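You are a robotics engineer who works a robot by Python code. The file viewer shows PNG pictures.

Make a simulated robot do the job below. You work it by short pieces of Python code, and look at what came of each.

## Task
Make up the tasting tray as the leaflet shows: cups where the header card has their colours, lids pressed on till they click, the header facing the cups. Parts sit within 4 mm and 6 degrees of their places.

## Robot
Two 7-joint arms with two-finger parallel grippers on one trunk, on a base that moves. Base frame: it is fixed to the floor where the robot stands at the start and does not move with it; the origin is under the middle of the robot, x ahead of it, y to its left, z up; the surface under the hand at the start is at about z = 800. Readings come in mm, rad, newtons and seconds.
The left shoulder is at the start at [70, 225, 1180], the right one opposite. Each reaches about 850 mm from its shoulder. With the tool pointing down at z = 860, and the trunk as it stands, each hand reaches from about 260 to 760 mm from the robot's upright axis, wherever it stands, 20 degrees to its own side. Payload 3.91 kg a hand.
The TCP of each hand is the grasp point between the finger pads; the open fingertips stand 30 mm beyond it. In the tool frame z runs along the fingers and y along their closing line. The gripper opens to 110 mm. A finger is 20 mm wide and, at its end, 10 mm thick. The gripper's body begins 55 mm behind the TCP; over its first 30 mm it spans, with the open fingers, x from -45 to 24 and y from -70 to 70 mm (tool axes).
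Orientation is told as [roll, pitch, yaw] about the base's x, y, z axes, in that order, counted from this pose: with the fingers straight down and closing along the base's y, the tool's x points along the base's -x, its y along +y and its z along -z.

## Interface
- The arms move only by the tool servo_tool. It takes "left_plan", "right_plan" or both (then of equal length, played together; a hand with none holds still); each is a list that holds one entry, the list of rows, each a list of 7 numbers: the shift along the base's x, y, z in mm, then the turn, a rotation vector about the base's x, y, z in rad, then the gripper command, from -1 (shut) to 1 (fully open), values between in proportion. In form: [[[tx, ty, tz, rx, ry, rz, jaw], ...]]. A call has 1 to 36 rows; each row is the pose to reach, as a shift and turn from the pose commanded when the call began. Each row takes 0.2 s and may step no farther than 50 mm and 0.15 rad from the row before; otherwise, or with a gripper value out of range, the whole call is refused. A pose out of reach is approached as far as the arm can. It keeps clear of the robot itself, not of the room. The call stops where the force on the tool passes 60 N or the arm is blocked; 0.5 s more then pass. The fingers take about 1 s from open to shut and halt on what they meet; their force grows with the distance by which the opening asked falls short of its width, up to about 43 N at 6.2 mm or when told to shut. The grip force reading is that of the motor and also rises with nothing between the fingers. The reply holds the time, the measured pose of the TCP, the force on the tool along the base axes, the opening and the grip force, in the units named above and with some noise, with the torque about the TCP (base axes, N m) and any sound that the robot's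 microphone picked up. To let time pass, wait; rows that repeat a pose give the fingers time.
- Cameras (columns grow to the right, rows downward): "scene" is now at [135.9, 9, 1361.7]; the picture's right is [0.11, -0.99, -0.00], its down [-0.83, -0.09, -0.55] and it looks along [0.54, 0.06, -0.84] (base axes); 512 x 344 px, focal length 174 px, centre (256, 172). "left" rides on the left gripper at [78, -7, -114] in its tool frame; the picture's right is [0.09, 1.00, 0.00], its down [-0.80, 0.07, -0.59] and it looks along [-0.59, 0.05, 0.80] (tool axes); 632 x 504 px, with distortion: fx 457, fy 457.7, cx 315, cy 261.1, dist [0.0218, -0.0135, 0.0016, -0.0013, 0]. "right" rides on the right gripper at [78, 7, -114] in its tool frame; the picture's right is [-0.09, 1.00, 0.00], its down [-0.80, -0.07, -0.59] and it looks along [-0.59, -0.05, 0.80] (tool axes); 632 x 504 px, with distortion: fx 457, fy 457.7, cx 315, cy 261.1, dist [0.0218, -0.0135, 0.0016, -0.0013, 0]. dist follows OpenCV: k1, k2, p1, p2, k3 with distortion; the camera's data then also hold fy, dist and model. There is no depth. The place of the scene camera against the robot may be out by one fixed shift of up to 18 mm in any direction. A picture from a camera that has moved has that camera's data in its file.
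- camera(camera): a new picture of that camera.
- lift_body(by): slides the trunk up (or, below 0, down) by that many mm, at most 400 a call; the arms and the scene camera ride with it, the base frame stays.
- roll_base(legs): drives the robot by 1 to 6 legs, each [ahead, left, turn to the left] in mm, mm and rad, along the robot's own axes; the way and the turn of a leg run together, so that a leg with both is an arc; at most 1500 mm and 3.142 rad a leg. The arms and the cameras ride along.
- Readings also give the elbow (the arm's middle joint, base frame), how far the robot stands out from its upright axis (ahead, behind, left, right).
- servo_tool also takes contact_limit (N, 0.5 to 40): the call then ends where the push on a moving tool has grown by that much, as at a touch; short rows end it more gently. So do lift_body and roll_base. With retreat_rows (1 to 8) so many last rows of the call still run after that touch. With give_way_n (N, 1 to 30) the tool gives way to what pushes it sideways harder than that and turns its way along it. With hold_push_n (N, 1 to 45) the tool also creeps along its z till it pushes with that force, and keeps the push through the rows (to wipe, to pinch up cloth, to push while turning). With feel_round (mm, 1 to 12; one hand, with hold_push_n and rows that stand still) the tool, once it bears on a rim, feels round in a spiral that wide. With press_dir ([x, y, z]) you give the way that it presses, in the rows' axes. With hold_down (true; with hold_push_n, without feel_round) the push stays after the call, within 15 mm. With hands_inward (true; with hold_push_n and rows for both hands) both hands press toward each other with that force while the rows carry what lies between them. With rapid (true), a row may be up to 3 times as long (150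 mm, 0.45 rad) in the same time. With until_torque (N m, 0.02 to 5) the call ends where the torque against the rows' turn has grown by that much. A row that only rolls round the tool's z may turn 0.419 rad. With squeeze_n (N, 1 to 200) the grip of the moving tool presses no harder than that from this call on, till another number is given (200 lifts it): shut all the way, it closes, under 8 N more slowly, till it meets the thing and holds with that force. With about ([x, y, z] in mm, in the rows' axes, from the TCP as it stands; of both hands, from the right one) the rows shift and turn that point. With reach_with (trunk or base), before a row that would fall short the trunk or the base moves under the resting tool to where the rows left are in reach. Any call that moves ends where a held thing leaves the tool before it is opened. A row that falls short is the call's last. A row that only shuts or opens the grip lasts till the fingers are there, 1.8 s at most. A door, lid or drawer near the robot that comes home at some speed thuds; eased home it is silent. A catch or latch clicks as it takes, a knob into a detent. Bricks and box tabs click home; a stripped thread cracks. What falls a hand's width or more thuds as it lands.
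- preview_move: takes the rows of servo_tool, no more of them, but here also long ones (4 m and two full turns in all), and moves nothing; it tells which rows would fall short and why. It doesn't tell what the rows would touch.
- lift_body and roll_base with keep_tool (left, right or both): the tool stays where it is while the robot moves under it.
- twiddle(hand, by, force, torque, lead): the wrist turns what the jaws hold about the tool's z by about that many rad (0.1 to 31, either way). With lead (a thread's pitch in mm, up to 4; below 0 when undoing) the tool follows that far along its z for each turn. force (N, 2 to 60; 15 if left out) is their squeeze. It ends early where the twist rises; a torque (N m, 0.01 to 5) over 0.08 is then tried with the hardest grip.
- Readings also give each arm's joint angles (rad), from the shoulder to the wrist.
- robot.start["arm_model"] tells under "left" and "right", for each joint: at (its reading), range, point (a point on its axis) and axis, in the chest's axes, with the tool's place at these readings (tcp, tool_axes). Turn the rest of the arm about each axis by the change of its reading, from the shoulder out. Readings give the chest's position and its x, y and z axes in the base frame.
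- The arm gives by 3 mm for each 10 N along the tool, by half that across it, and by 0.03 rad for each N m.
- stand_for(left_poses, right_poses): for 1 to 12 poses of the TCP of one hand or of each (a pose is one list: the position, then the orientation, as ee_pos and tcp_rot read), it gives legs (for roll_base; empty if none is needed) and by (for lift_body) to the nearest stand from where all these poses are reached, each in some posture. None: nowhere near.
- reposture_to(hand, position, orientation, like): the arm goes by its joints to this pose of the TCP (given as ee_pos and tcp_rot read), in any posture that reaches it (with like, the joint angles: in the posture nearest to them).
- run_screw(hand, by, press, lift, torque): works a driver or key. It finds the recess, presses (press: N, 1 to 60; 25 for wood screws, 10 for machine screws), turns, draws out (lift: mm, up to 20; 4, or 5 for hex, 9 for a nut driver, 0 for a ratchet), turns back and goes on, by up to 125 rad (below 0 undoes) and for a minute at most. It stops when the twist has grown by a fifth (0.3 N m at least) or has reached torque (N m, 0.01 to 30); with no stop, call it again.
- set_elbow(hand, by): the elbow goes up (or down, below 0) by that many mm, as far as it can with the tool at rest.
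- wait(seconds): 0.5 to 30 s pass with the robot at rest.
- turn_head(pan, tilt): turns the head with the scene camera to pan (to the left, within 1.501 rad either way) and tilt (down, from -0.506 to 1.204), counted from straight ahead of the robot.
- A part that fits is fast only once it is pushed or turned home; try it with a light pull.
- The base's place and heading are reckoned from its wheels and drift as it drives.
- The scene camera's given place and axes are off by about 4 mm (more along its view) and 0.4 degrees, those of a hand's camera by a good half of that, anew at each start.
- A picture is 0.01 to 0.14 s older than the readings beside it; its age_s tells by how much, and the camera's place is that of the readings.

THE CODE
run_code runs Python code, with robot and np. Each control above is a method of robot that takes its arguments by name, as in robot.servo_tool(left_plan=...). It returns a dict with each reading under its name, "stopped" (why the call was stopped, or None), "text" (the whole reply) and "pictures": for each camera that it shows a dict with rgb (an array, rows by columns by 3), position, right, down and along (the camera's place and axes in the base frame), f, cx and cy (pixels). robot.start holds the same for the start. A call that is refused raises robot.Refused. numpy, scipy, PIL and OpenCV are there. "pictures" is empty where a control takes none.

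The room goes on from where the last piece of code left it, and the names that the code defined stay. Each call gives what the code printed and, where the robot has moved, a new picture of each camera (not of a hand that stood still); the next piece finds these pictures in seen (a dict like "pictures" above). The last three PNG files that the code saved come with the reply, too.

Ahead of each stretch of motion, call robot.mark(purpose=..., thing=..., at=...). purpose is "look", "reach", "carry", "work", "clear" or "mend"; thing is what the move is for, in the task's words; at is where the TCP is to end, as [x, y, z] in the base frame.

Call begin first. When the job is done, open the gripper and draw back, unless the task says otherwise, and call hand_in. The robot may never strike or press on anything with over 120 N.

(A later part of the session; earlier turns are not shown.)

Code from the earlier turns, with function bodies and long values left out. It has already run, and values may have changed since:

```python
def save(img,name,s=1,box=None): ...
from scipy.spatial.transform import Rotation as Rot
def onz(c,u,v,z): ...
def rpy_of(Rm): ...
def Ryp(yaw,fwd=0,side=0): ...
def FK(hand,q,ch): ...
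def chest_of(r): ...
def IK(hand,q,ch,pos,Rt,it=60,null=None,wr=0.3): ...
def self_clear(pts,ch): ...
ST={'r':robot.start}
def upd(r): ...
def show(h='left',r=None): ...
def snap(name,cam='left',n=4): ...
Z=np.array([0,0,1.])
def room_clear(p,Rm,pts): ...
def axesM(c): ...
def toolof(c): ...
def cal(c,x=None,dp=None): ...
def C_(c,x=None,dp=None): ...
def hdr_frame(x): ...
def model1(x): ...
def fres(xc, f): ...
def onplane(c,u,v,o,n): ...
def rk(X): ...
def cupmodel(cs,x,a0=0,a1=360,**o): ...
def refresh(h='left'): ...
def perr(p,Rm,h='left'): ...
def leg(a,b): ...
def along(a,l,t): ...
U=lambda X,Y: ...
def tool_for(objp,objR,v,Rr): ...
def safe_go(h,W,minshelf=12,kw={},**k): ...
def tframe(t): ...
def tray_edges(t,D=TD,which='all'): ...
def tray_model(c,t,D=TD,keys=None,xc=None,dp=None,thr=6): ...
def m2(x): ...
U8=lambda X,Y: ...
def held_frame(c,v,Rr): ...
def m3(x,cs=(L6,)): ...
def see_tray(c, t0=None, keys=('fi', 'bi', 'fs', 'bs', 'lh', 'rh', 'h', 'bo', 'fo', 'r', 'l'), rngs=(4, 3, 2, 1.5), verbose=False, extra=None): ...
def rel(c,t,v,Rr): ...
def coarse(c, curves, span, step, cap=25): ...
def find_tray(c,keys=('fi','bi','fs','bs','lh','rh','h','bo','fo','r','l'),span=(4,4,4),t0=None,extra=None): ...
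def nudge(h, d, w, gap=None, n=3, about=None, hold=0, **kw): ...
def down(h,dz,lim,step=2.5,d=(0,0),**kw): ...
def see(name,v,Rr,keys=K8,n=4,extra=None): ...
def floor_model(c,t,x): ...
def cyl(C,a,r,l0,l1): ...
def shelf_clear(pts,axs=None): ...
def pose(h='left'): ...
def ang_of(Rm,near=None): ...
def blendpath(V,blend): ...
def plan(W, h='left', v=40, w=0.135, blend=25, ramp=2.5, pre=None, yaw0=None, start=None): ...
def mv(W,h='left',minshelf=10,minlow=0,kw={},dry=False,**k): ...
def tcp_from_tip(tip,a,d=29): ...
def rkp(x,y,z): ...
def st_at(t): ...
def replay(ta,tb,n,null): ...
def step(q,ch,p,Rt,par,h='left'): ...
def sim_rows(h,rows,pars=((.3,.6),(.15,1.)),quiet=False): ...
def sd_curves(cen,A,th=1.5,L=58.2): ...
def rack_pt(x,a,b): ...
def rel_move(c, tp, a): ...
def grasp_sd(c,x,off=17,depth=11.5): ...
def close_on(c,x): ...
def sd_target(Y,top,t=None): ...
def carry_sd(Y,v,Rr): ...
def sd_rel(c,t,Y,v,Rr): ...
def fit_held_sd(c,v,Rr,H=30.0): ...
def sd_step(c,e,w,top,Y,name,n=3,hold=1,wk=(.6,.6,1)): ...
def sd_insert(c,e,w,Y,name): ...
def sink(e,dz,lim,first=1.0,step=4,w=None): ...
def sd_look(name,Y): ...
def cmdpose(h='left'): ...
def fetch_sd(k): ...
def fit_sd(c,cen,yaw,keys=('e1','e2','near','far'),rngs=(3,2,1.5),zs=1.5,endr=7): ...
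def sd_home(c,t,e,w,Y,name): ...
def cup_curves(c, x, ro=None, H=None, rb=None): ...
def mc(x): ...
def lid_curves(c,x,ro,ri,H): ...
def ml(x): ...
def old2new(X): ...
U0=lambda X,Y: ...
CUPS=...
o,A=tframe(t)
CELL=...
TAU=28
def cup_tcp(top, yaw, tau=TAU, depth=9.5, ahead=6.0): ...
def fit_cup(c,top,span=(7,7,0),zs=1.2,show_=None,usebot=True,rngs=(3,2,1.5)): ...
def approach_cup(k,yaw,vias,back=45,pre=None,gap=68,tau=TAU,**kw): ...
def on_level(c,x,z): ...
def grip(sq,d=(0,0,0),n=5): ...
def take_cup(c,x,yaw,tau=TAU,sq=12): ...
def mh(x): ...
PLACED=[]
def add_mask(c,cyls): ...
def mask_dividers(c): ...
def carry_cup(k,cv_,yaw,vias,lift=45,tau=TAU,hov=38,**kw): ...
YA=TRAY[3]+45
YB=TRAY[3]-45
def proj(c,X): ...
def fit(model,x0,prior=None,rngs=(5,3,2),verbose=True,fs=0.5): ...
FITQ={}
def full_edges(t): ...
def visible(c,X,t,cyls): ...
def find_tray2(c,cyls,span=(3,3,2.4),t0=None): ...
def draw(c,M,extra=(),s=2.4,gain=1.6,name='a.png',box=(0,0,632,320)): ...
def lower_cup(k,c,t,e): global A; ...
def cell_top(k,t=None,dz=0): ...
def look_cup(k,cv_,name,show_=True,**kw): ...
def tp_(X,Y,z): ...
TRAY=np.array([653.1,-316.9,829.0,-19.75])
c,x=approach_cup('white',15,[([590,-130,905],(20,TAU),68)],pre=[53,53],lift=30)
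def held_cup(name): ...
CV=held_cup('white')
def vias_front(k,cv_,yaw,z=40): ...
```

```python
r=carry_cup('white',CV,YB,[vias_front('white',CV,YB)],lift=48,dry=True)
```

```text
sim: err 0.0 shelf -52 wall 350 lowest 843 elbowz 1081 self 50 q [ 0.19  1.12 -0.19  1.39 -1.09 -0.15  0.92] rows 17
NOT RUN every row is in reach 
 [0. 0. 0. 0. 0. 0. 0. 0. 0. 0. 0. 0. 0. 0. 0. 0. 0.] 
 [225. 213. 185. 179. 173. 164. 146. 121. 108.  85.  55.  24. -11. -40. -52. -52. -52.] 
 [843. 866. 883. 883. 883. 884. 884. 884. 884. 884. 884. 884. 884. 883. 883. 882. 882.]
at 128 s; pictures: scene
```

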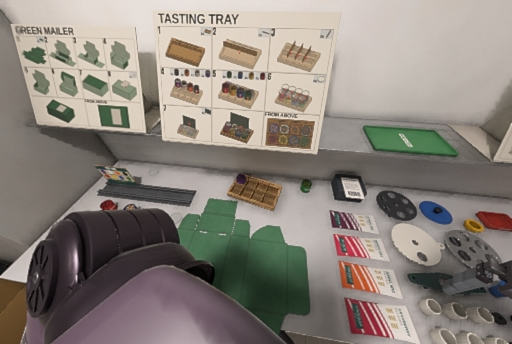

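```python
def cup_path(k,cv_,yaw,vias,lift=48,hov=38,tau=TAU):
    p,_=pose(); return [(p+Z*lift,None)]+vias+[(cell_top(k,dz=hov)-Ryp(yaw,tau)@cv_,(yaw,tau))]
for y1,y2,px in((25,25,560),(50,25,560),(70,40,560),(50,40,600),(25,25,620),(60,25,620),(45,45,520)):
    v=vias_front('white',CV,y2); W=cup_path('white',CV,YA,[([px,-80,914],(y1,TAU)),v]); rows,g=plan(W,blend=[14,90,50]); print(y1,y2,px,end=' '); q,out=sim_rows('left',rows)
```

```text
25 25 560 sim: err 0.0 shelf 3 wall 350 lowest 843 elbowz 1011 self 50 q [ 0.16  0.46  0.15  1.59 -0.58 -1.53  1.56] rows 17
50 25 560 sim: err 0.0 shelf 3 wall 350 lowest 843 elbowz 1010 self 50 q [ 0.15  0.46  0.15  1.59 -0.55 -1.53  1.54] rows 17
70 40 560 sim: err 0.0 shelf -0 wall 350 lowest 843 elbowz 1006 self 50 q [ 0.16  0.46  0.15  1.59 -0.58 -1.53  1.56] rows 18
50 40 600 sim: err 0.0 shelf 1 wall 350 lowest 843 elbowz 1009 self 50 q [ 0.16  0.46  0.15  1.59 -0.58 -1.53  1.56] rows 17
25 25 620 sim: err 0.0 shelf 3 wall 350 lowest 843 elbowz 1011 self 50 q [ 0.16  0.46  0.15  1.59 -0.59 -1.53  1.57] rows 18
60 25 620 sim: err 0.0 shelf 2 wall 350 lowest 843 elbowz 1010 self 50 q [ 0.15  0.46  0.15  1.59 -0.55 -1.53  1.53] rows 18
45 45 520 sim: err 0.0 shelf 1 wall 350 lowest 843 elbowz 1007 self 50 q [ 0.16  0.46  0.15  1.59 -0.58 -1.53  1.56] rows 17
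at 128 s; pictures: none, as the robot has not moved
```

```python
import copy
def with_trunk(dz):
    r=dict(ST['r']); ch=chest_of(r); q=np.array(r['left_joint angles']); p,Rm,_,_=FK('left',q,ch)
    for t in np.linspace(0,1,6)[1:]: q=step(q,(ch[0]+Z*dz*t,ch[1]),p,Rm,(.3,.6))[0]
    r['chest position']=list(ch[0]+Z*dz); r['left_joint angles']=list(q); return r
keep=ST['r']
for dz in(-30,-50,-70,-100):
    ST['r']=keep; ST['r']=with_trunk(dz); print(dz,np.array(ST['r']['left_joint angles']),end=' ')
    W=cup_path('white',CV,YA,[vias_front('white',CV,YA)],hov=37); rows,g=plan(W,blend=[14,70]); q,out=sim_rows('left',rows)
ST['r']=keep
```

```text
-30 [-0.78  0.06  1.42  1.86 -1.15 -0.61  1.07] sim: err 39.7 shelf -58 wall 350 lowest 843 elbowz 1043 self 53 q [ 0.85  1.03 -0.92  1.46 -1.47 -0.83  2.99] rows 17
-50 [-0.82  0.09  1.45  1.9  -1.22 -0.6   1.15] sim: err 51.9 shelf -57 wall 350 lowest 843 elbowz 1039 self 58 q [ 0.95  1.07 -1.01  1.49 -1.47 -0.76  3.  ] rows 17
-70 [-0.85  0.11  1.48  1.93 -1.27 -0.57  1.23] sim: err 63.3 shelf -56 wall 350 lowest 843 elbowz 1029 self 63 q [ 1.04  1.11 -1.09  1.51 -1.47 -0.7   3.  ] rows 17
-100 [-0.91  0.15  1.53  1.98 -1.35 -0.53  1.35] sim: err 78.5 shelf -55 wall 350 lowest 843 elbowz 1014 self 70 q [ 1.22  1.15 -1.26  1.53 -1.47 -0.61  3.  ] rows 17
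at 128 s; pictures: none, as the robot has not moved
```

```python
p,_=pose(); robot.mark(purpose="carry", thing="white cup", at=[float(x) for x in cell_top('white')-Ryp(YA,TAU)@CV])
r=mv([(p+Z*48,None),([572,-200,914],(YA+10,TAU))],blend=[14],minshelf=40)
W=cup_path('white',CV,YA,[vias_front('white',CV,YA)],hov=37)[1:]; mv(W,blend=[50],dry=True)
```

```text
sim: err 0.0 shelf 54 wall 350 lowest 843 elbowz 1011 self 50 q [-0.27  0.29  0.48  2.01 -0.7  -1.61  1.66] rows 13
left t 130.9 pos [572.6, -199.1, 913.6] rpy [ -0.1 -27.9  35. ] F [-0.8, 0.5, -1.7] M [-0.01, -0.01, -0.01] gap 47.5 11.2 stop None
   q [-0.21  0.24  0.56  2.   -0.99 -1.62  1.84] elbow [207.2, -99.3, 1007.1] J5z 1088 shelf 54 chest [-9.7, -316.7, 1294.6]
   !! ["left joints allow a turn about the tool's z of: [1.222, -2.793]"]
sim: err 0.0 shelf 3 wall 609 lowest 882 elbowz 1008 self 80 q [ 0.15  0.45  0.16  1.6  -0.58 -1.53  1.55] rows 7
NOT RUN every row is in reach 
 [0. 0. 0. 0. 0. 0. 0.] 
 [53. 53. 45. 31. 15.  5.  3.] 
 [882. 883. 884. 884. 883. 882. 882.]
at 131 s; pictures: scene, left
```

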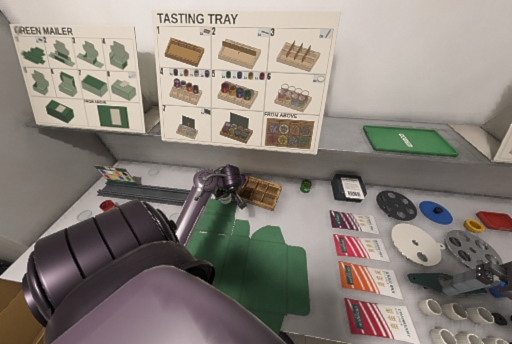

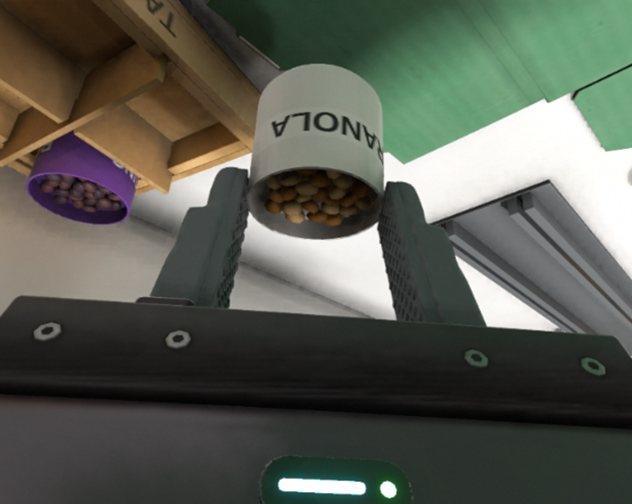

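```python
r=upd(robot.set_elbow(hand='left',by=-25)); show()
W=cup_path('white',CV,YA,[vias_front('white',CV,YA)],hov=37)[1:]; mv(W,blend=[50],dry=True)
```

```text
left t 131.3 pos [572.6, -198.8, 914.1] rpy [ -0.2 -27.9  35. ] F [0.0, 0.5, -0.7] M [0.01, 0.01, -0.01] gap 47.5 11.0 stop None
   q [-0.21  0.24  0.56  2.   -0.99 -1.62  1.84] elbow [207.8, -100.6, 1010.2] J5z 1089 shelf 54 chest [-9.7, -316.7, 1294.6]
   !! ['left hand out of reach, approached as far as the arm can: row 1']
sim: err 0.0 shelf 3 wall 610 lowest 882 elbowz 1008 self 80 q [ 0.15  0.45  0.16  1.6  -0.58 -1.54  1.55] rows 7
NOT RUN every row is in reach 
 [0. 0. 0. 0. 0. 0. 0.] 
 [53. 53. 45. 31. 15.  5.  3.] 
 [883. 883. 884. 884. 883. 882. 882.]
at 131 s; pictures: scene
```

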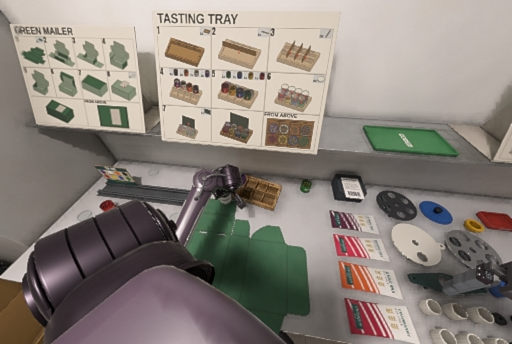

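```python
W=cup_path('white',CV,YB,[vias_front('white',CV,YB)],hov=37)[1:]; mv(W,blend=[50],dry=True)
r=ST['r']; ch=chest_of(r); qa=np.array(r['left_joint angles']); pa,Ra,_,_=FK('left',qa,ch); off=np.array(r['left_ee_pos'])-pa
def posture(p,Rt,q5,ch,q0):
    q=np.array(q0,float)
    for i in range(6): q,ep,er=IK('left',q,ch,p,Rt,it=30,null=lambda q,a,b:np.r_[0,0,0,0,.5*(q5-q[4]),0,0])
    return q,ep
for tgt in(tp_(-85,27,900),tp_(-110,50,905)):
  for q5 in(.2,.6):
    pb=tgt-Ryp(YA,TAU)@CV; qb,ep=posture(pb-off,Ryp(YA,TAU),q5,ch,[0,.2,.3,1.8,q5,-1.5,.9-q5]); print(pb,qb,round(ep,1))
    for t in np.linspace(0,1,5):
        p,Rm,pts,_=FK('left',qa+(qb-qa)*t,ch); up=Rm@Ryp(YA,TAU).T@Z; print('    ',(p+off).round(),'tilt %.1f shelf %.0f'%(np.degrees(np.arccos(min(1,up[2]))),shelf_clear(pts+off)))
    keep=ST['r']; ST['r']=dict(keep,**{'left_joint angles':list(qb),'left_ee_pos':list(pb)}); rows,g=plan([(cell_top('white',dz=37)-Ryp(YA,TAU)@CV,(YA,TAU))],start=(pb,Ryp(YA,TAU))); sim_rows('left',rows); ST['r']=keep
```

```text
sim: err 0.0 shelf -49 wall 497 lowest 882 elbowz 994 self 46 q [ 0.14  1.04 -0.03  1.38 -1.17 -0.24  0.85] rows 18
NOT RUN every row is in reach 
 [0. 0. 0. 0. 0. 0. 0. 0. 0. 0. 0. 0. 0. 0. 0. 0. 0. 0.] 
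 [ 54.  56.  60.  62.  64.  65.  65.  63.  60.  48.  35.  21.   5. -14. -34. -47. -48. -49.] 
 [882. 883. 883. 883. 883. 883. 883. 884. 884. 884. 884. 884. 884. 884. 884. 883. 882. 882.]
[ 572.24 -267.35  919.67] [-0.27  0.46  0.09  2.04  0.2  -1.61  1.02] 0.0
     [ 573. -199.  914.] tilt 0.0 shelf 53
     [ 581. -222.  920.] tilt 0.4 shelf 44
     [ 584. -242.  924.] tilt 0.5 shelf 40
     [ 581. -257.  923.] tilt 0.1 shelf 42
     [ 572. -267.  920.] tilt 0.0 shelf 50
sim: err 0.0 shelf 18 wall 574 lowest 881 elbowz 1022 self 107 q [ 0.12  0.44  0.04  1.63  0.15 -1.54  0.95] rows 6
[ 572.24 -267.35  919.67] [-0.24  0.53 -0.03  2.02  0.6  -1.62  0.76] 0.0
     [ 573. -199.  914.] tilt 0.0 shelf 53
     [ 587. -227.  924.] tilt 0.7 shelf 38
     [ 591. -249.  928.] tilt 0.9 shelf 32
     [ 586. -263.  927.] tilt 0.5 shelf 36
     [ 572. -267.  920.] tilt 0.0 shelf 50
sim: err 0.0 shelf 18 wall 565 lowest 881 elbowz 1024 self 105 q [ 0.14  0.43 -0.02  1.61  0.45 -1.54  0.7 ] rows 6
[ 556.49 -237.25  924.67] [-0.38  0.41  0.2   2.13  0.2  -1.59  0.96] 0.0
     [ 573. -199.  914.] tilt 0.0 shelf 53
     [ 576. -212.  920.] tilt 0.0 shelf 48
     [ 574. -224.  924.] tilt 0.2 shelf 47
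     [ 568. -232.  926.] tilt 0.0 shelf 51
     [ 556. -237.  925.] tilt 0.0 shelf 61
sim: err 0.0 shelf 17 wall 565 lowest 881 elbowz 1021 self 104 q [ 0.12  0.44  0.04  1.63  0.16 -1.54  0.94] rows 6
[ 556.49 -237.25  924.67] [-0.36  0.49  0.07  2.11  0.6  -1.6   0.7 ] 0.0
     [ 573. -199.  914.] tilt 0.0 shelf 53
     [ 582. -217.  923.] tilt 0.5 shelf 42
     [ 582. -230.  929.] tilt 0.8 shelf 39
     [ 574. -237.  929.] tilt 0.5 shelf 45
     [ 556. -237.  925.] tilt 0.0 shelf 61
sim: err 0.0 shelf 17 wall 554 lowest 881 elbowz 1024 self 105 q [ 0.14  0.43 -0.02  1.61  0.45 -1.54  0.7 ] rows 6
at 131 s; pictures: scene
```

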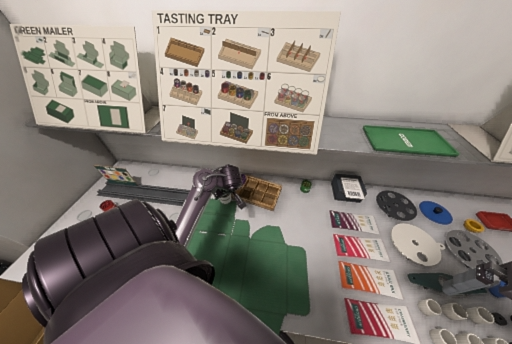

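```python
def joint_go(pb,a,q5,seed,minshelf=25,dry=False):
    r=ST['r']; ch=chest_of(r); qa=np.array(r['left_joint angles']); pa,Ra,_,_=FK('left',qa,ch); off=np.array(r['left_ee_pos'])-pa; Rb=Ryp(*a)
    qb,ep=posture(pb-off,Rb,q5,ch,seed); S_=[]
    for t in np.linspace(0,1,21):
        p,Rm,pts,_=FK('left',qa+(qb-qa)*t,ch); S_.append([*room_clear(p+off,Rm,pts+off),self_clear(pts,ch),np.degrees(np.arccos(min(1,(Rm@Ra.T@Z)[2]))),*(p+off)])
    S_=np.array(S_); print('joint path q',qb,'err %.1f shelf %.0f wall %.0f lowest %.0f self %.0f tilt %.1f'%(ep,*S_[:,:4].min(0),S_[:,4].max()))
    if dry or ep>1 or S_[:,0].min()<minshelf: print('NOT RUN',S_[::4,5:].round()); return None
    r=upd(robot.reposture_to(hand='left',position=[float(x) for x in pb],orientation=[float(x) for x in rpy_of(Rb)],like=[float(x) for x in qb])); show(); return r
r=joint_go(tp_(-85,27,898)-Ryp(YA,TAU)@CV,(YA,TAU),.4,[0,.2,.3,1.8,.4,-1.5,.6])
if r: r=mv([(cell_top('white',dz=37.5)-Ryp(YA,TAU)@CV,(YA,TAU))],minshelf=13)
if r: c,t,e=look_cup('white',CV,'hov_white')
```

```text
joint path q [-0.26  0.49  0.03  2.03  0.4  -1.61  0.89] err 0.0 shelf 37 wall 565 lowest 882 self 79 tilt 0.0
left t 133.6 pos [572.5, -266.8, 918.4] rpy [ -0.1 -28.   25.1] F [-0.5, 0.1, -0.6] M [0.0, 0.03, -0.01] gap 47.5 11.4 stop None
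   q [-0.26  0.49  0.03  2.03  0.41 -1.61  0.88] elbow [242.1, -49.8, 1033.6] J5z 1062 shelf 52 chest [-9.7, -316.7, 1294.3]
sim: err 0.0 shelf 18 wall 568 lowest 882 elbowz 1023 self 107 q [ 0.12  0.43  0.01  1.62  0.34 -1.54  0.79] rows 6
left t 135.1 pos [675.8, -305.2, 913.1] rpy [  0.2 -28.   25.1] F [0.7, 0.4, -0.2] M [-0.02, 0.03, 0.01] gap 47.5 10.9 stop None
   q [ 0.12  0.44  0.01  1.63  0.32 -1.54  0.81] elbow [310.3, -129.7, 1025.0] J5z 1060 shelf 18 chest [-8.8, -316.9, 1294.6]
   !! ["left joints allow a turn about the tool's z of: [5.76, -3.316]"]
   cup [ 685.78 -301.11  893.33] in tool [ 0.02 -0.02 22.5 ]
   tray [ 654.12 -315.67  829.76  -19.82    0.32   -1.11] {'n': 139, 'med': 0.29997167457695956} cup off [-2.13 -2.56 36.58]
at 135 s; pictures: scene, left, a.png
```

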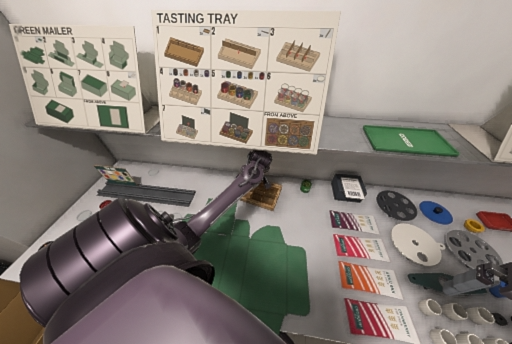

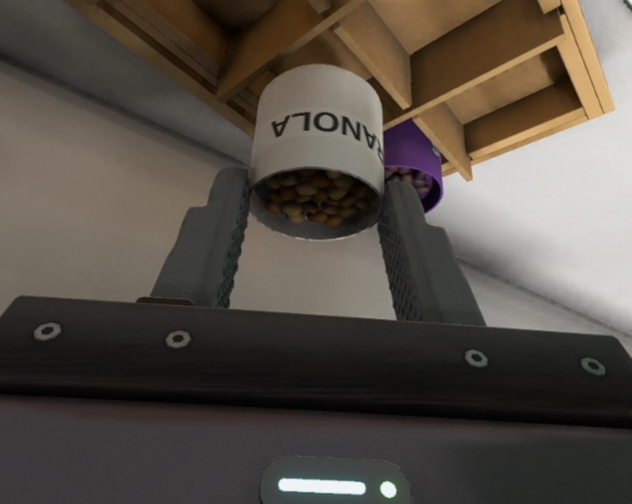

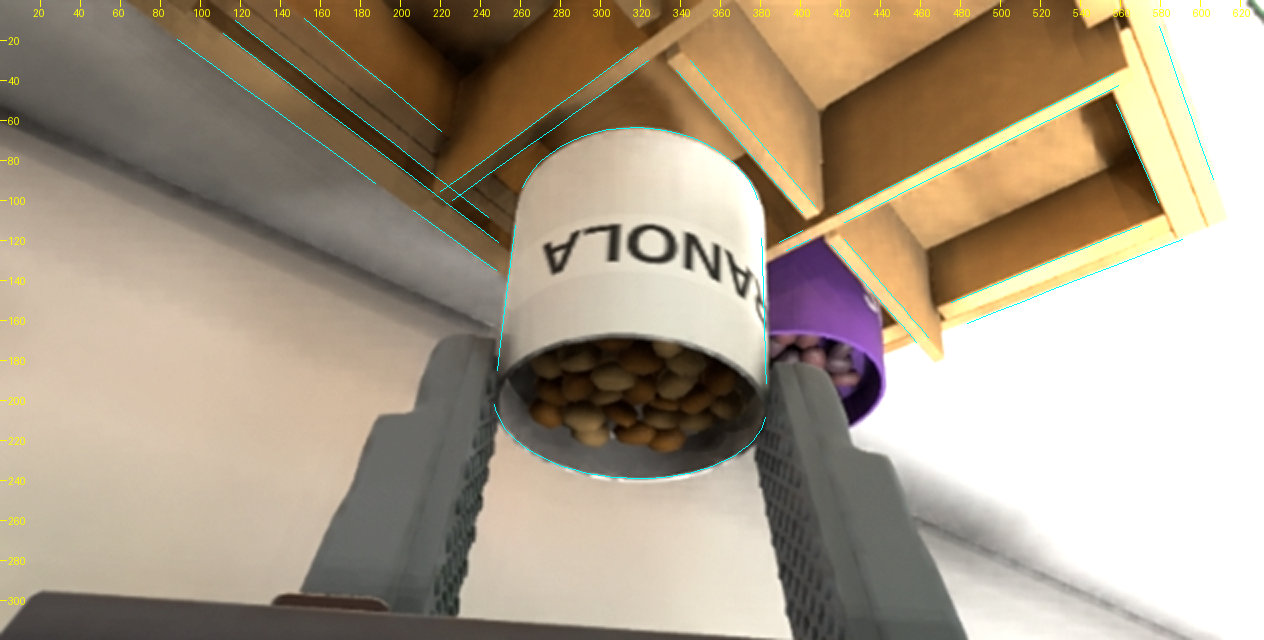

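```python
def lower_cup(k,c,t,e):
    global A
    A=tframe(t)[1]; aim=np.array([.4*np.sign(CELL[k][0]),.4*np.sign(CELL[k][1])*(abs(CELL[k][1])>50),0])
    r=sink(e-aim,e[2]+2.5,4.5,first=1.5,step=5)
    return look_cup(k,CV,'set_'+k)
c,t,e=lower_cup('white',c,t,e)
if abs(e[2])<2:
    PLACED.append('white'); save(c['rgb'],'b.png')
    c,x=approach_cup('orange',50,[([630,-150,905],(25,TAU),68),([585,110,910],(40,TAU))],pre=[53,53],lift=30)
```

```text
left t 137.4 pos [680.4, -304.3, 875.0] rpy [ -0.1 -28.1  25.2] F [0.9, -0.3, 1.2] M [0.03, -0.02, -0.03] gap 47.5 11.1 stop None
   q [ 0.12  0.4   0.01  1.53  0.32 -1.44  0.82] elbow [305.3, -132.9, 1022.9] J5z 1029 shelf 55 chest [-9.3, -316.8, 1294.6]
   !! ["left joints allow a turn about the tool's z of: [5.934, -3.665]"]
   tray [ 654.28 -317.    829.6   -19.71    0.23   -2.42] {'n': 177, 'med': 0.35366148549877663} cup off [ 2.09  1.12 -1.02]
sim: err 0.0 shelf 28 wall 201 lowest 844 elbowz 995 self 50 q [-0.    0.31  2.    1.51 -0.33 -1.34 -0.09] rows 22
left t 142.6 pos [433.2, 297.8, 904.4] rpy [  0.3 -27.8  49.6] F [0.0, -0.3, 0.8] M [0.01, 0.02, -0.02] gap 68.5 0.1 stop None
   q [-0.01  0.31  1.99  1.49 -0.3  -1.32 -0.1 ] elbow [250.2, -99.4, 1014.6] J5z 1055 shelf 235 chest [-10.2, -315.6, 1295.3]
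   !! ["left joints allow a turn about the tool's z of: [4.538, -5.585]"]
   cup [452.57 325.1  848.13] in tool [-2.21  2.64 65.5 ]
at 143 s; pictures: scene, left, b.png, a.png
```

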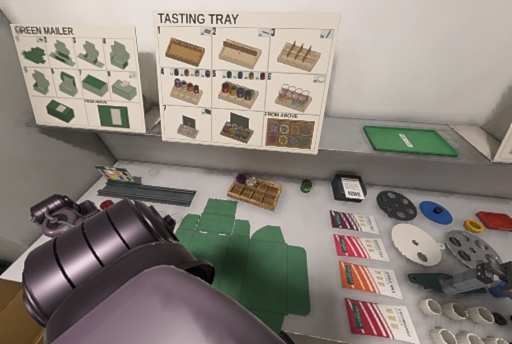

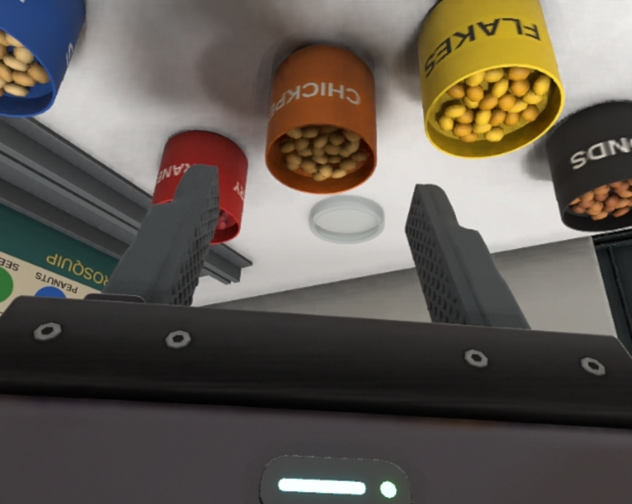

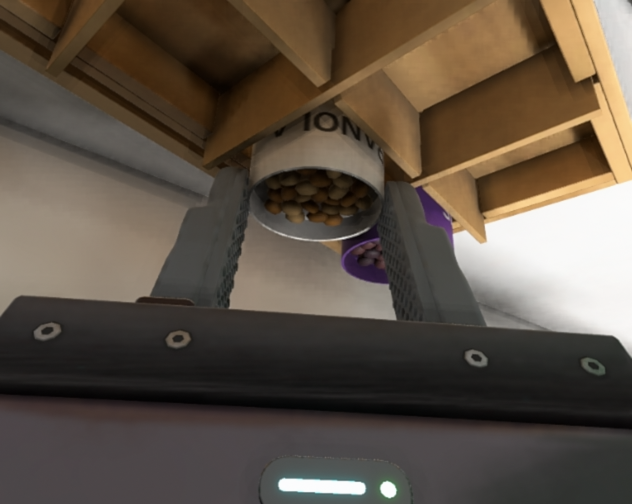

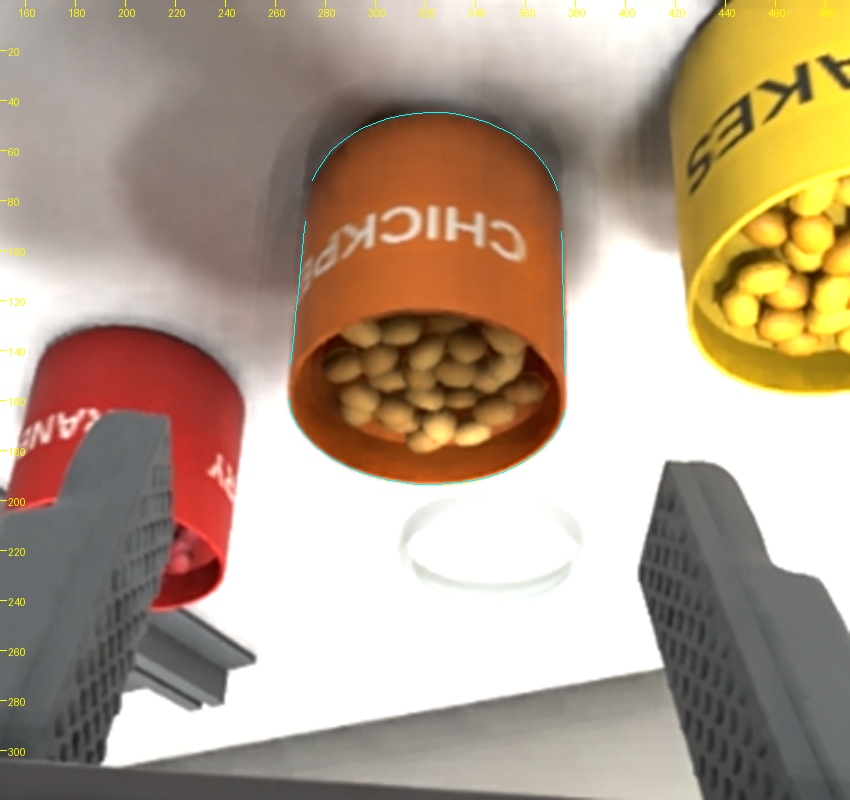

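```python
cc=cal(c)
for k,uv in dict(yellow=(494,109),black=(611,203)).items(): print(k,onz(cc,*uv,848),CUPS[k])
CUPS['yellow']=fit_cup(c,onz(cc,494,109,848),span=(3,3,0)); CUPS['black']=onz(cc,611,203,848); CUPS['red']=np.array([542.3,329.6,848])
r=take_cup(c,x,30); CV=held_cup('orange')
def bring_cup(k,vias,yaw=None,lift=54,**kw):
    yaw=YA if yaw is None else yaw
    r=carry_cup(k,CV,yaw,vias+[vias_front(k,CV,yaw,z=41)],lift=lift,hov=37.5,minshelf=13,**kw)
    if r: return look_cup(k,CV,'hov_'+k)
    return None,None,None
c,t,e=bring_cup('orange',[([590,100,922],(30,TAU))])
```

```text
yellow [381.7  334.33 848.  ] [388.36 331.19 848.  ]
black [353.89 425.79 848.  ] [355.44 423.32 848.  ]
   cup [383.53 335.84 848.65] in tool [29.9  62.27 48.28]
sim: err 0.0 shelf 196 wall 162 lowest 837 elbowz 1016 self 96 q [-0.04  0.47  2.18  1.19 -0.55 -1.26 -0.37] rows 7
left t 145.0 pos [443.4, 319.5, 868.6] rpy [ -0.2 -27.7  30.4] F [1.0, -0.2, 0.5] M [-0.01, 0.03, -0.02] gap 59.8 0.0 stop None
   q [-0.03  0.46  2.18  1.2  -0.54 -1.27 -0.37] elbow [270.3, -64.4, 1031.8] J5z 1025 shelf 261 chest [-10.1, -315.1, 1295.2]
   !! ["left joints allow a turn about the tool's z of: [4.189, -5.411]"]
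left t 146.3 pos [442.4, 318.2, 869.8] rpy [ -0.2 -27.8  30.3] F [0.6, -0.3, -0.3] M [0.01, 0.04, -0.01] gap 47.5 9.5 stop None
   q [-0.03  0.46  2.18  1.21 -0.55 -1.27 -0.37] elbow [270.5, -65.7, 1035.2] J5z 1026 shelf 261 chest [-9.6, -316.2, 1294.7]
   !! ["left joints allow a turn about the tool's z of: [4.189, -5.411]"]
   cup [453.11 323.69 847.58] in tool [-0.27  0.09 24.83]
sim: err 0.0 shelf 17 wall 163 lowest 846 elbowz 995 self 34 q [ 0.19  0.45 -0.12  1.61  0.13 -1.59  1.11] rows 24
left t 151.6 pos [659.2, -355.0, 916.0] rpy [  0.5 -28.1  25. ] F [0.1, -0.2, -0.7] M [-0.01, 0.01, 0.03] gap 47.5 9.4 stop None
   q [ 0.19  0.46 -0.12  1.63  0.13 -1.6   1.1 ] elbow [326.3, -137.0, 1031.2] J5z 1068 shelf 14 chest [-8.3, -316.9, 1294.4]
   !! ["left joints allow a turn about the tool's z of: [5.411, -2.967]"]
   cup [ 669.99 -349.61  895.28] in tool [-0.38  0.01 25.18]
   tray [ 653.54 -316.02  829.74  -19.74    0.41   -1.97] {'n': 191, 'med': 0.3658163863917018} cup off [-0.14  0.96 38.57]
at 152 s; pictures: scene, left, a.png
```

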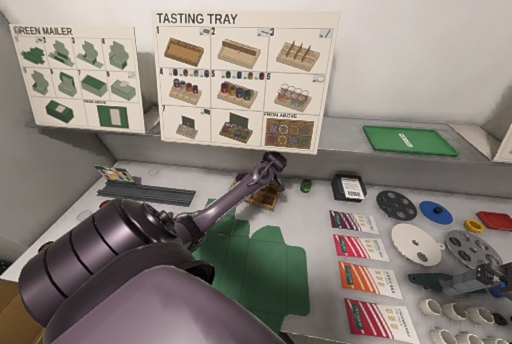

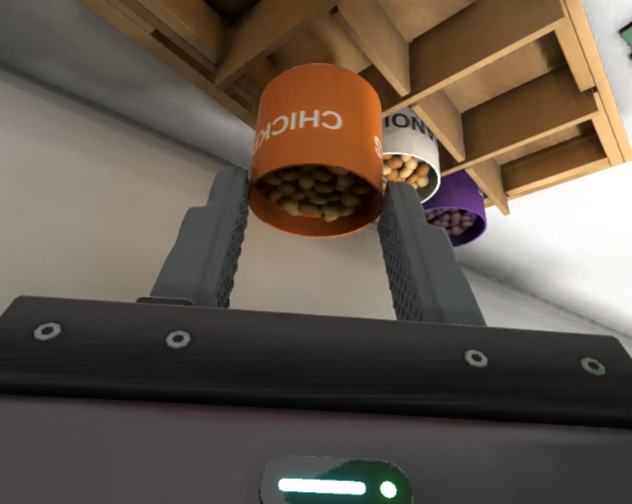

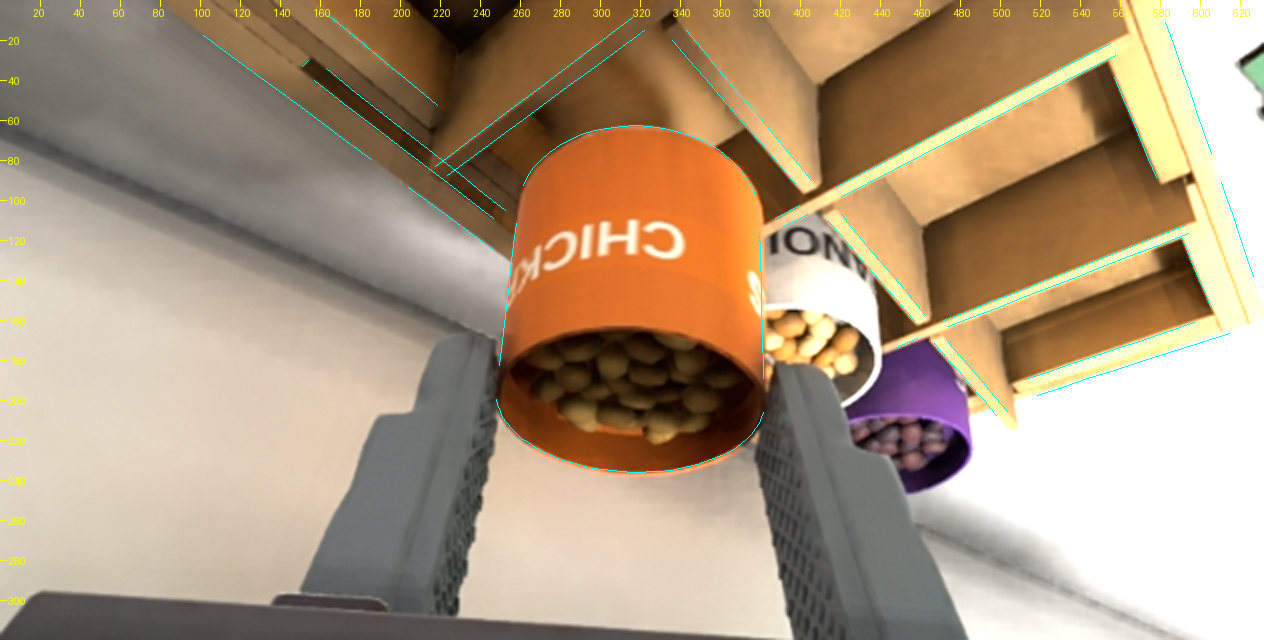

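```python
def lower_cup(k,c,t,e):
    global A
    A=tframe(t)[1]; aim=np.array([.4*np.sign(CELL[k][0]),.4*np.sign(CELL[k][1])*(abs(CELL[k][1])>50),0])
    r=sink((e-aim)*.7,e[2]+3.5,4.5,first=1.5,step=5)
    c,t,e=look_cup(k,CV,'set_'+k,show_=False); save(c['rgb'],'b.png'); return c,t,e
c,t,e=lower_cup('orange',c,t,e)
if abs(e[2])<2.5:
    PLACED.append('orange')
    c,x=approach_cup('black',62,[([630,-170,905],(25,TAU),68),([575,130,915],(40,TAU))],pre=[53,53],lift=30)
```

```text
left t 154.5 pos [658.1, -359.8, 877.4] rpy [  0.5 -28.2  25. ] F [0.1, 1.5, 0.2] M [0.06, 0.01, 0.01] gap 47.5 9.6 stop stopped in row 11 (left hand): the force on the tool changed by as much as was asked; the commanded pose now lies on the row's line, as far along as the tool got
   q [ 0.18  0.45 -0.16  1.54  0.15 -1.51  1.13] elbow [322.3, -138.8, 1033.0] J5z 1036 shelf 53 chest [-8.3, -316.7, 1294.4]
   !! ["left joints allow a turn about the tool's z of: [6.109, -3.491]", "stopped in row 11 (left hand): the force on the tool changed by as much as was asked; the commanded pose now lies on the row's line, as far along as the tool got"]
   tray [ 653.49 -317.29  829.69  -19.84   -0.81   -4.46] {'n': 203, 'med': 0.35316499179581495} cup off [ 0.64 -1.44 -1.16]
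sim: err 0.0 shelf 26 wall 121 lowest 846 elbowz 995 self 50 q [-0.31  0.44  2.22  1.18 -0.49 -1.21  0.15] rows 27
left t 160.8 pos [338.9, 398.6, 908.0] rpy [ -0.4 -28.   62.2] F [-0.4, 0.6, 0.3] M [-0.01, -0.01, 0.01] gap 67.6 0.2 stop None
   q [-0.27  0.46  2.24  1.19 -0.39 -1.23  0.03] elbow [223.2, -22.2, 1043.7] J5z 1064 shelf 317 chest [-10.3, -315.4, 1294.8]
   !! ["left joints allow a turn about the tool's z of: [4.538, -4.712]"]
   cup [352.11 430.79 846.49] in tool [-1.21  3.52 69.11]
at 161 s; pictures: scene, left, b.png, a.png
```

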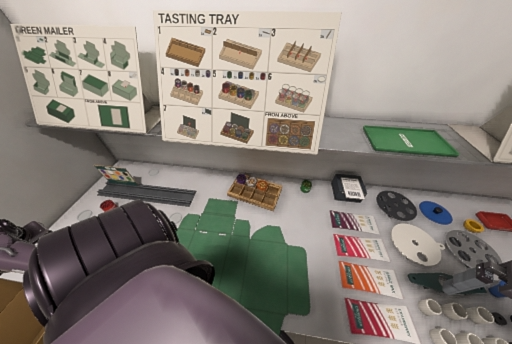

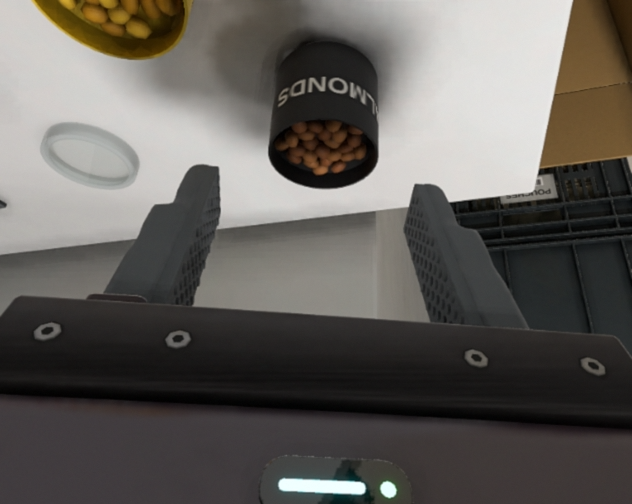

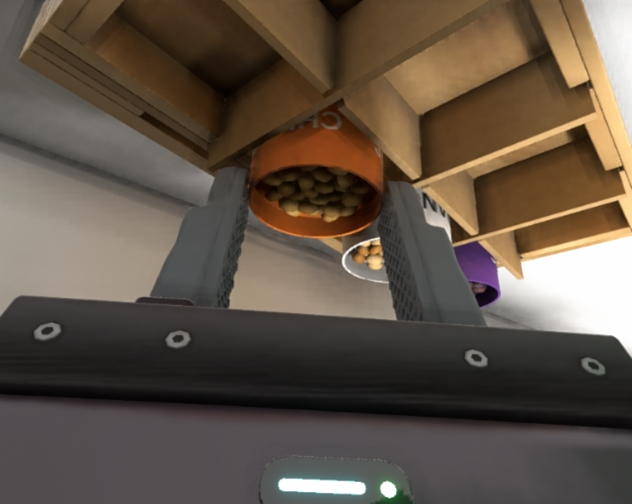

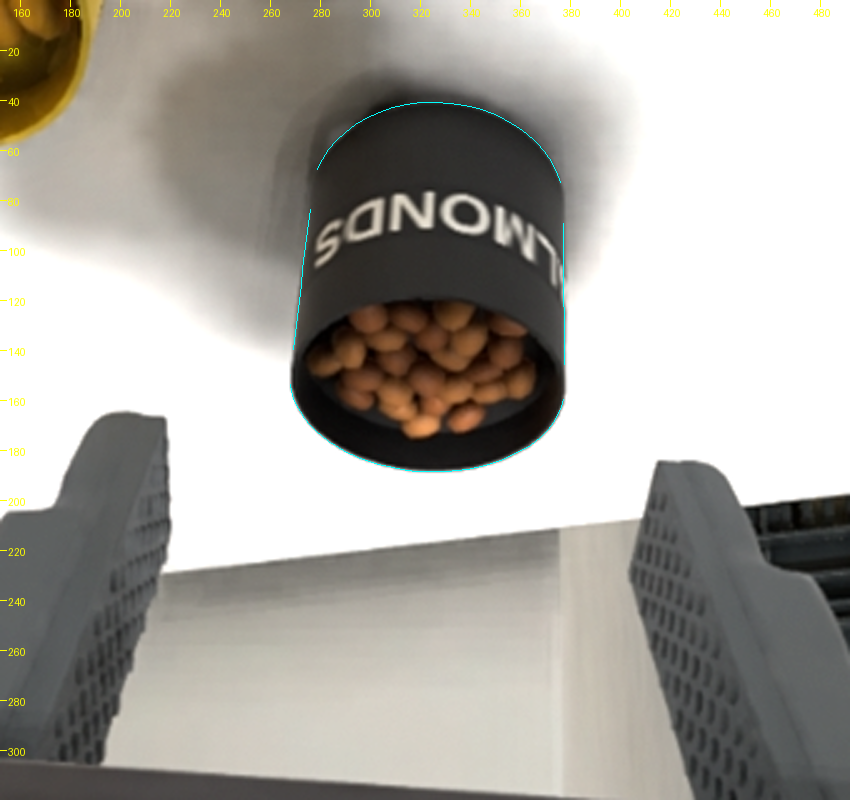

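```python
def bring_cup(k,vias,yaw=None,lift=60,hov=36.5,**kw):
    yaw=YA if yaw is None else yaw
    r=carry_cup(k,CV,yaw,vias+[vias_front(k,CV,yaw,z=40)],lift=lift,hov=hov,minshelf=13,**kw)
    if r: return look_cup(k,CV,'hov_'+k)
    return None,None,None
r=take_cup(c,x,62); CV=held_cup('black')
c,t,e=bring_cup('black',[([575,130,928],(40,TAU))])
```

```text
sim: err 0.0 shelf 280 wall 97 lowest 837 elbowz 1046 self 119 q [-0.37  0.5   2.19  0.94 -0.36 -1.06  0.06] rows 6
left t 162.3 pos [347.3, 420.5, 868.5] rpy [  0.6 -27.8  61.7] F [0.0, 0.3, -0.5] M [0.02, -0.01, 0.02] gap 61.5 0.0 stop None
   q [-0.35  0.51  2.19  0.95 -0.32 -1.07  0.01] elbow [216.1, -3.4, 1064.2] J5z 1036 shelf 321 chest [-10.4, -315.1, 1294.8]
   !! ["left joints allow a turn about the tool's z of: [4.538, -4.189]"]
left t 164.1 pos [347.6, 420.4, 869.0] rpy [  0.6 -28.   61.7] F [0.3, -0.2, 2.1] M [0.01, -0.03, 0.02] gap 47.5 11.2 stop None
   q [-0.35  0.51  2.19  0.95 -0.32 -1.07  0.01] elbow [216.1, -3.4, 1064.2] J5z 1037 shelf 321 chest [-10.6, -315.4, 1294.8]
   !! ["left joints allow a turn about the tool's z of: [4.538, -4.189]"]
   cup [351.99 427.79 846.61] in tool [ 0.97 -0.04 22.9 ]
sim: err 0.0 shelf 18 wall 96 lowest 845 elbowz 998 self 39 q [ 0.28  0.42 -0.21  1.56 -0.1  -1.62  1.38] rows 28
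left t 170.3 pos [642.5, -406.4, 911.8] rpy [ -0.4 -28.1  25.3] F [-0.1, 0.4, -0.8] M [0.0, -0.04, 0.0] gap 47.5 11.0 stop None
   q [ 0.27  0.43 -0.23  1.58 -0.02 -1.63  1.33] elbow [338.9, -158.7, 1037.5] J5z 1069 shelf 18 chest [-7.4, -316.7, 1294.8]
   !! ["left joints allow a turn about the tool's z of: [1.92, -2.793]"]
   cup [ 651.97 -404.08  891.63] in tool [ 0.71 -0.5  23.24]
   tray [ 654.36 -318.06  828.73  -19.74   -1.47    0.43] {'n': 178, 'med': 0.3969065463396645} cup off [-0.19 -0.8  35.89]
at 170 s; pictures: scene, left, a.png
```

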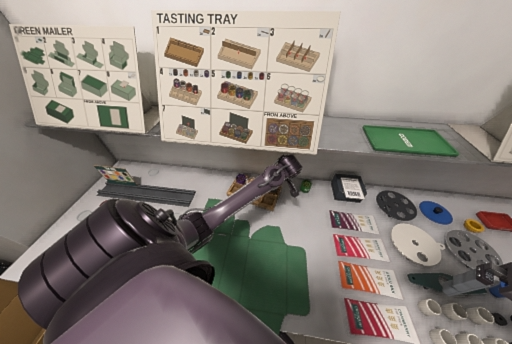

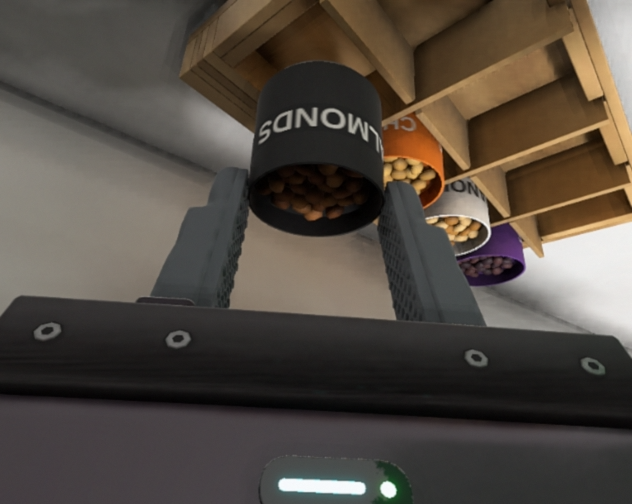

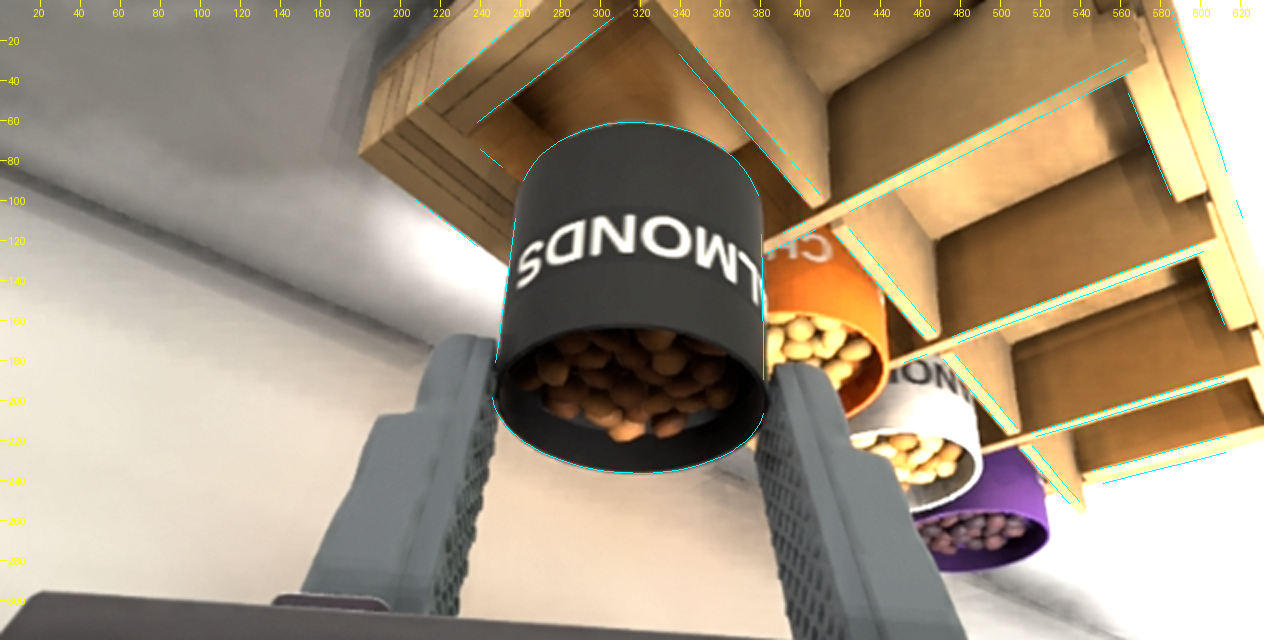

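```python
c,t,e=lower_cup('black',c,t,e)
if abs(e[2])<2.5:
    PLACED.append('black'); TRAY=np.array([653.8,-317.2,829.1,-19.75])
    c,x=approach_cup('green',-5,[],pre=[53,53],lift=28)
```

```text
left t 173.1 pos [640.6, -404.7, 876.2] rpy [ -0.4 -28.1  25.3] F [0.0, -0.4, -0.6] M [-0.01, -0.01, 0.01] gap 47.5 10.7 stop stopped in row 10 (left hand): the force on the tool changed by as much as was asked; the commanded pose now lies on the row's line, as far along as the tool got
   q [ 0.26  0.43 -0.27  1.51  0.   -1.54  1.36] elbow [332.2, -156.6, 1036.4] J5z 1040 shelf 54 chest [-7.3, -316.8, 1294.7]
   !! ["left joints allow a turn about the tool's z of: [6.109, -3.316]", "stopped in row 10 (left hand): the force on the tool changed by as much as was asked; the commanded pose now lies on the row's line, as far along as the tool got"]
   tray [ 654.52 -317.63  829.16  -19.87    0.19    0.34] {'n': 173, 'med': 0.3894167789462557} cup off [-1.06 -0.18 -0.22]
sim: err 0.0 shelf 21 wall 658 lowest 844 elbowz 1032 self 77 q [ 0.59  0.26 -0.4   1.2  -0.24 -1.37  1.15] rows 10
left t 176.2 pos [652.2, -569.7, 907.4] rpy [  0.  -27.7  -4.8] F [0.0, -0.1, -0.6] M [0.0, 0.01, 0.01] gap 68.1 0.1 stop None
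   q [ 0.59  0.24 -0.4   1.2  -0.18 -1.37  1.1 ] elbow [364.3, -257.8, 1061.0] J5z 1075 shelf 22 chest [-9.9, -319.7, 1295.1]
   !! ["left joints allow a turn about the tool's z of: [6.109, -3.316]"]
   cup [ 686.01 -568.46  847.89] in tool [-0.72  3.64 67.92]
at 176 s; pictures: scene, left, b.png, a.png
```

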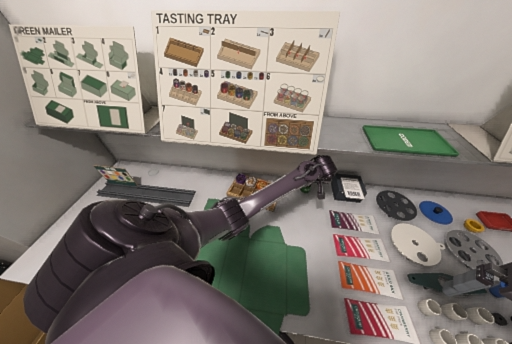

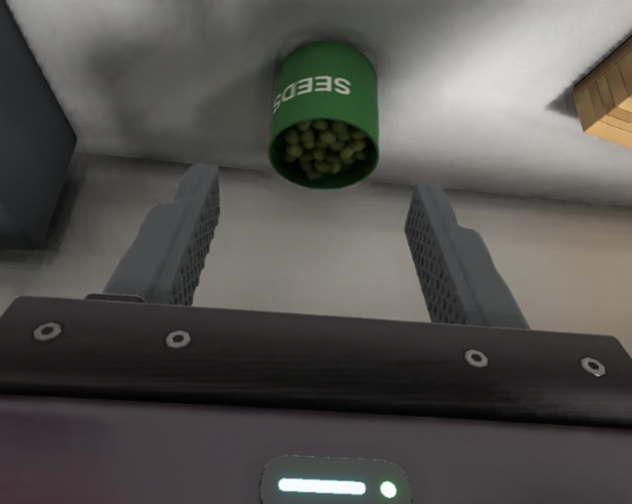

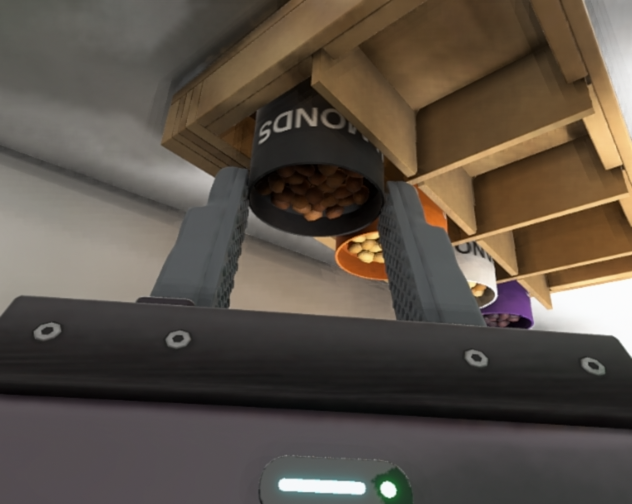

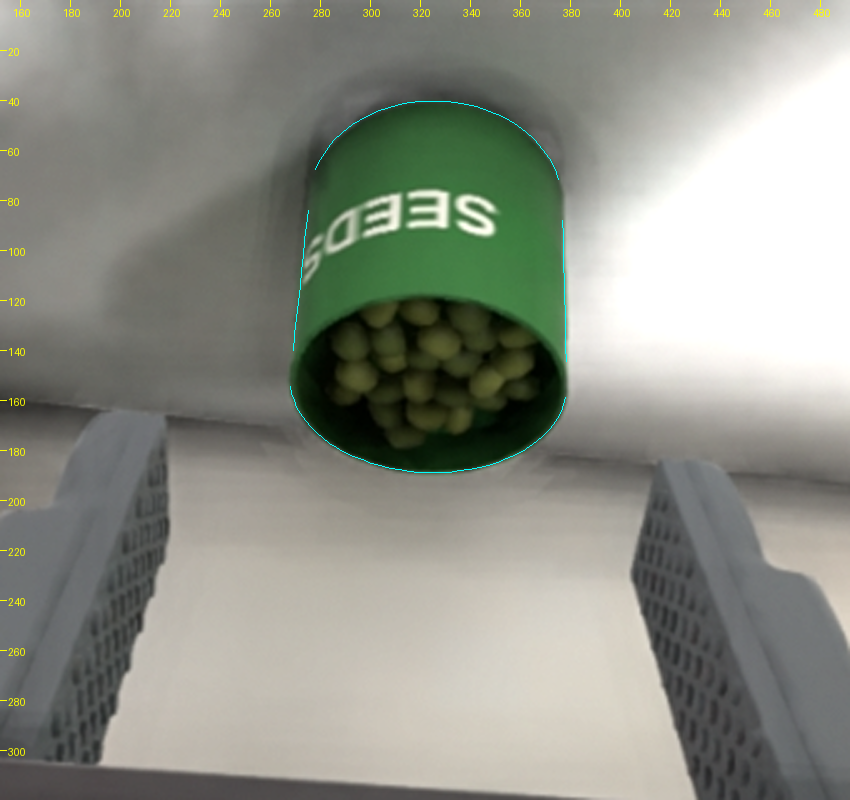

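```python
r=take_cup(c,x,-5); CV=held_cup('green')
r=carry_cup('green',CV,YA,[(tp_(-42,-175,893.5)-Ryp(15,TAU)@CV,(15,TAU))],lift=22,hov=37,minshelf=13,v=32)
if r: c,t,e=look_cup('green',CV,'hov_green')
```

```text
sim: err 0.0 shelf 24 wall 711 lowest 837 elbowz 1059 self 80 q [ 0.65  0.26 -0.46  1.01 -0.23 -1.22  1.17] rows 6
left t 178.3 pos [675.3, -565.3, 869.0] rpy [ -0.3 -28.1  -5.2] F [0.0, -0.4, -0.5] M [-0.02, 0.0, -0.02] gap 65.3 0.1 stop None
   q [ 0.63  0.24 -0.43  1.02 -0.15 -1.23  1.08] elbow [372.4, -262.8, 1068.5] J5z 1047 shelf 46 chest [-9.8, -319.8, 1295.2]
   !! ["left joints allow a turn about the tool's z of: [6.109, -3.316]"]
left t 180.5 pos [675.2, -564.9, 869.1] rpy [  0.  -27.8  -5.2] F [1.1, 0.9, 0.1] M [0.01, 0.03, 0.0] gap 47.3 8.9 stop None
   q [ 0.63  0.24 -0.43  1.02 -0.16 -1.23  1.08] elbow [372.4, -262.8, 1068.5] J5z 1047 shelf 46 chest [-9.7, -319.9, 1295.1]
   !! ["left joints allow a turn about the tool's z of: [6.109, -3.316]"]
   cup [ 684.4  -567.41  847.91] in tool [ 2.15  0.1  23.6 ]
sim: err 0.0 shelf 32 wall 629 lowest 844 elbowz 1026 self 81 q [ 0.12  0.47 -0.24  1.78  0.02 -1.69  1.36] rows 11
left t 183.2 pos [592.4, -387.9, 913.1] rpy [  0.  -28.1  25.4] F [0.0, 0.3, -0.3] M [0.02, -0.02, 0.03] gap 47.3 8.9 stop None
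   q [ 0.13  0.48 -0.27  1.77  0.12 -1.69  1.3 ] elbow [316.7, -124.5, 1031.0] J5z 1066 shelf 34 chest [-8.4, -318.1, 1295.3]
   !! ["left joints allow a turn about the tool's z of: [1.222, -2.618]"]
   cup [ 601.73 -385.45  890.51] in tool [ 2.14 -0.04 24.13]
   tray [ 653.15 -316.68  828.6   -19.78    0.07    0.2 ] {'n': 125, 'med': 0.19912338997427084} cup off [ 1.88 -1.11 34.91]
at 183 s; pictures: scene, left, a.png
```

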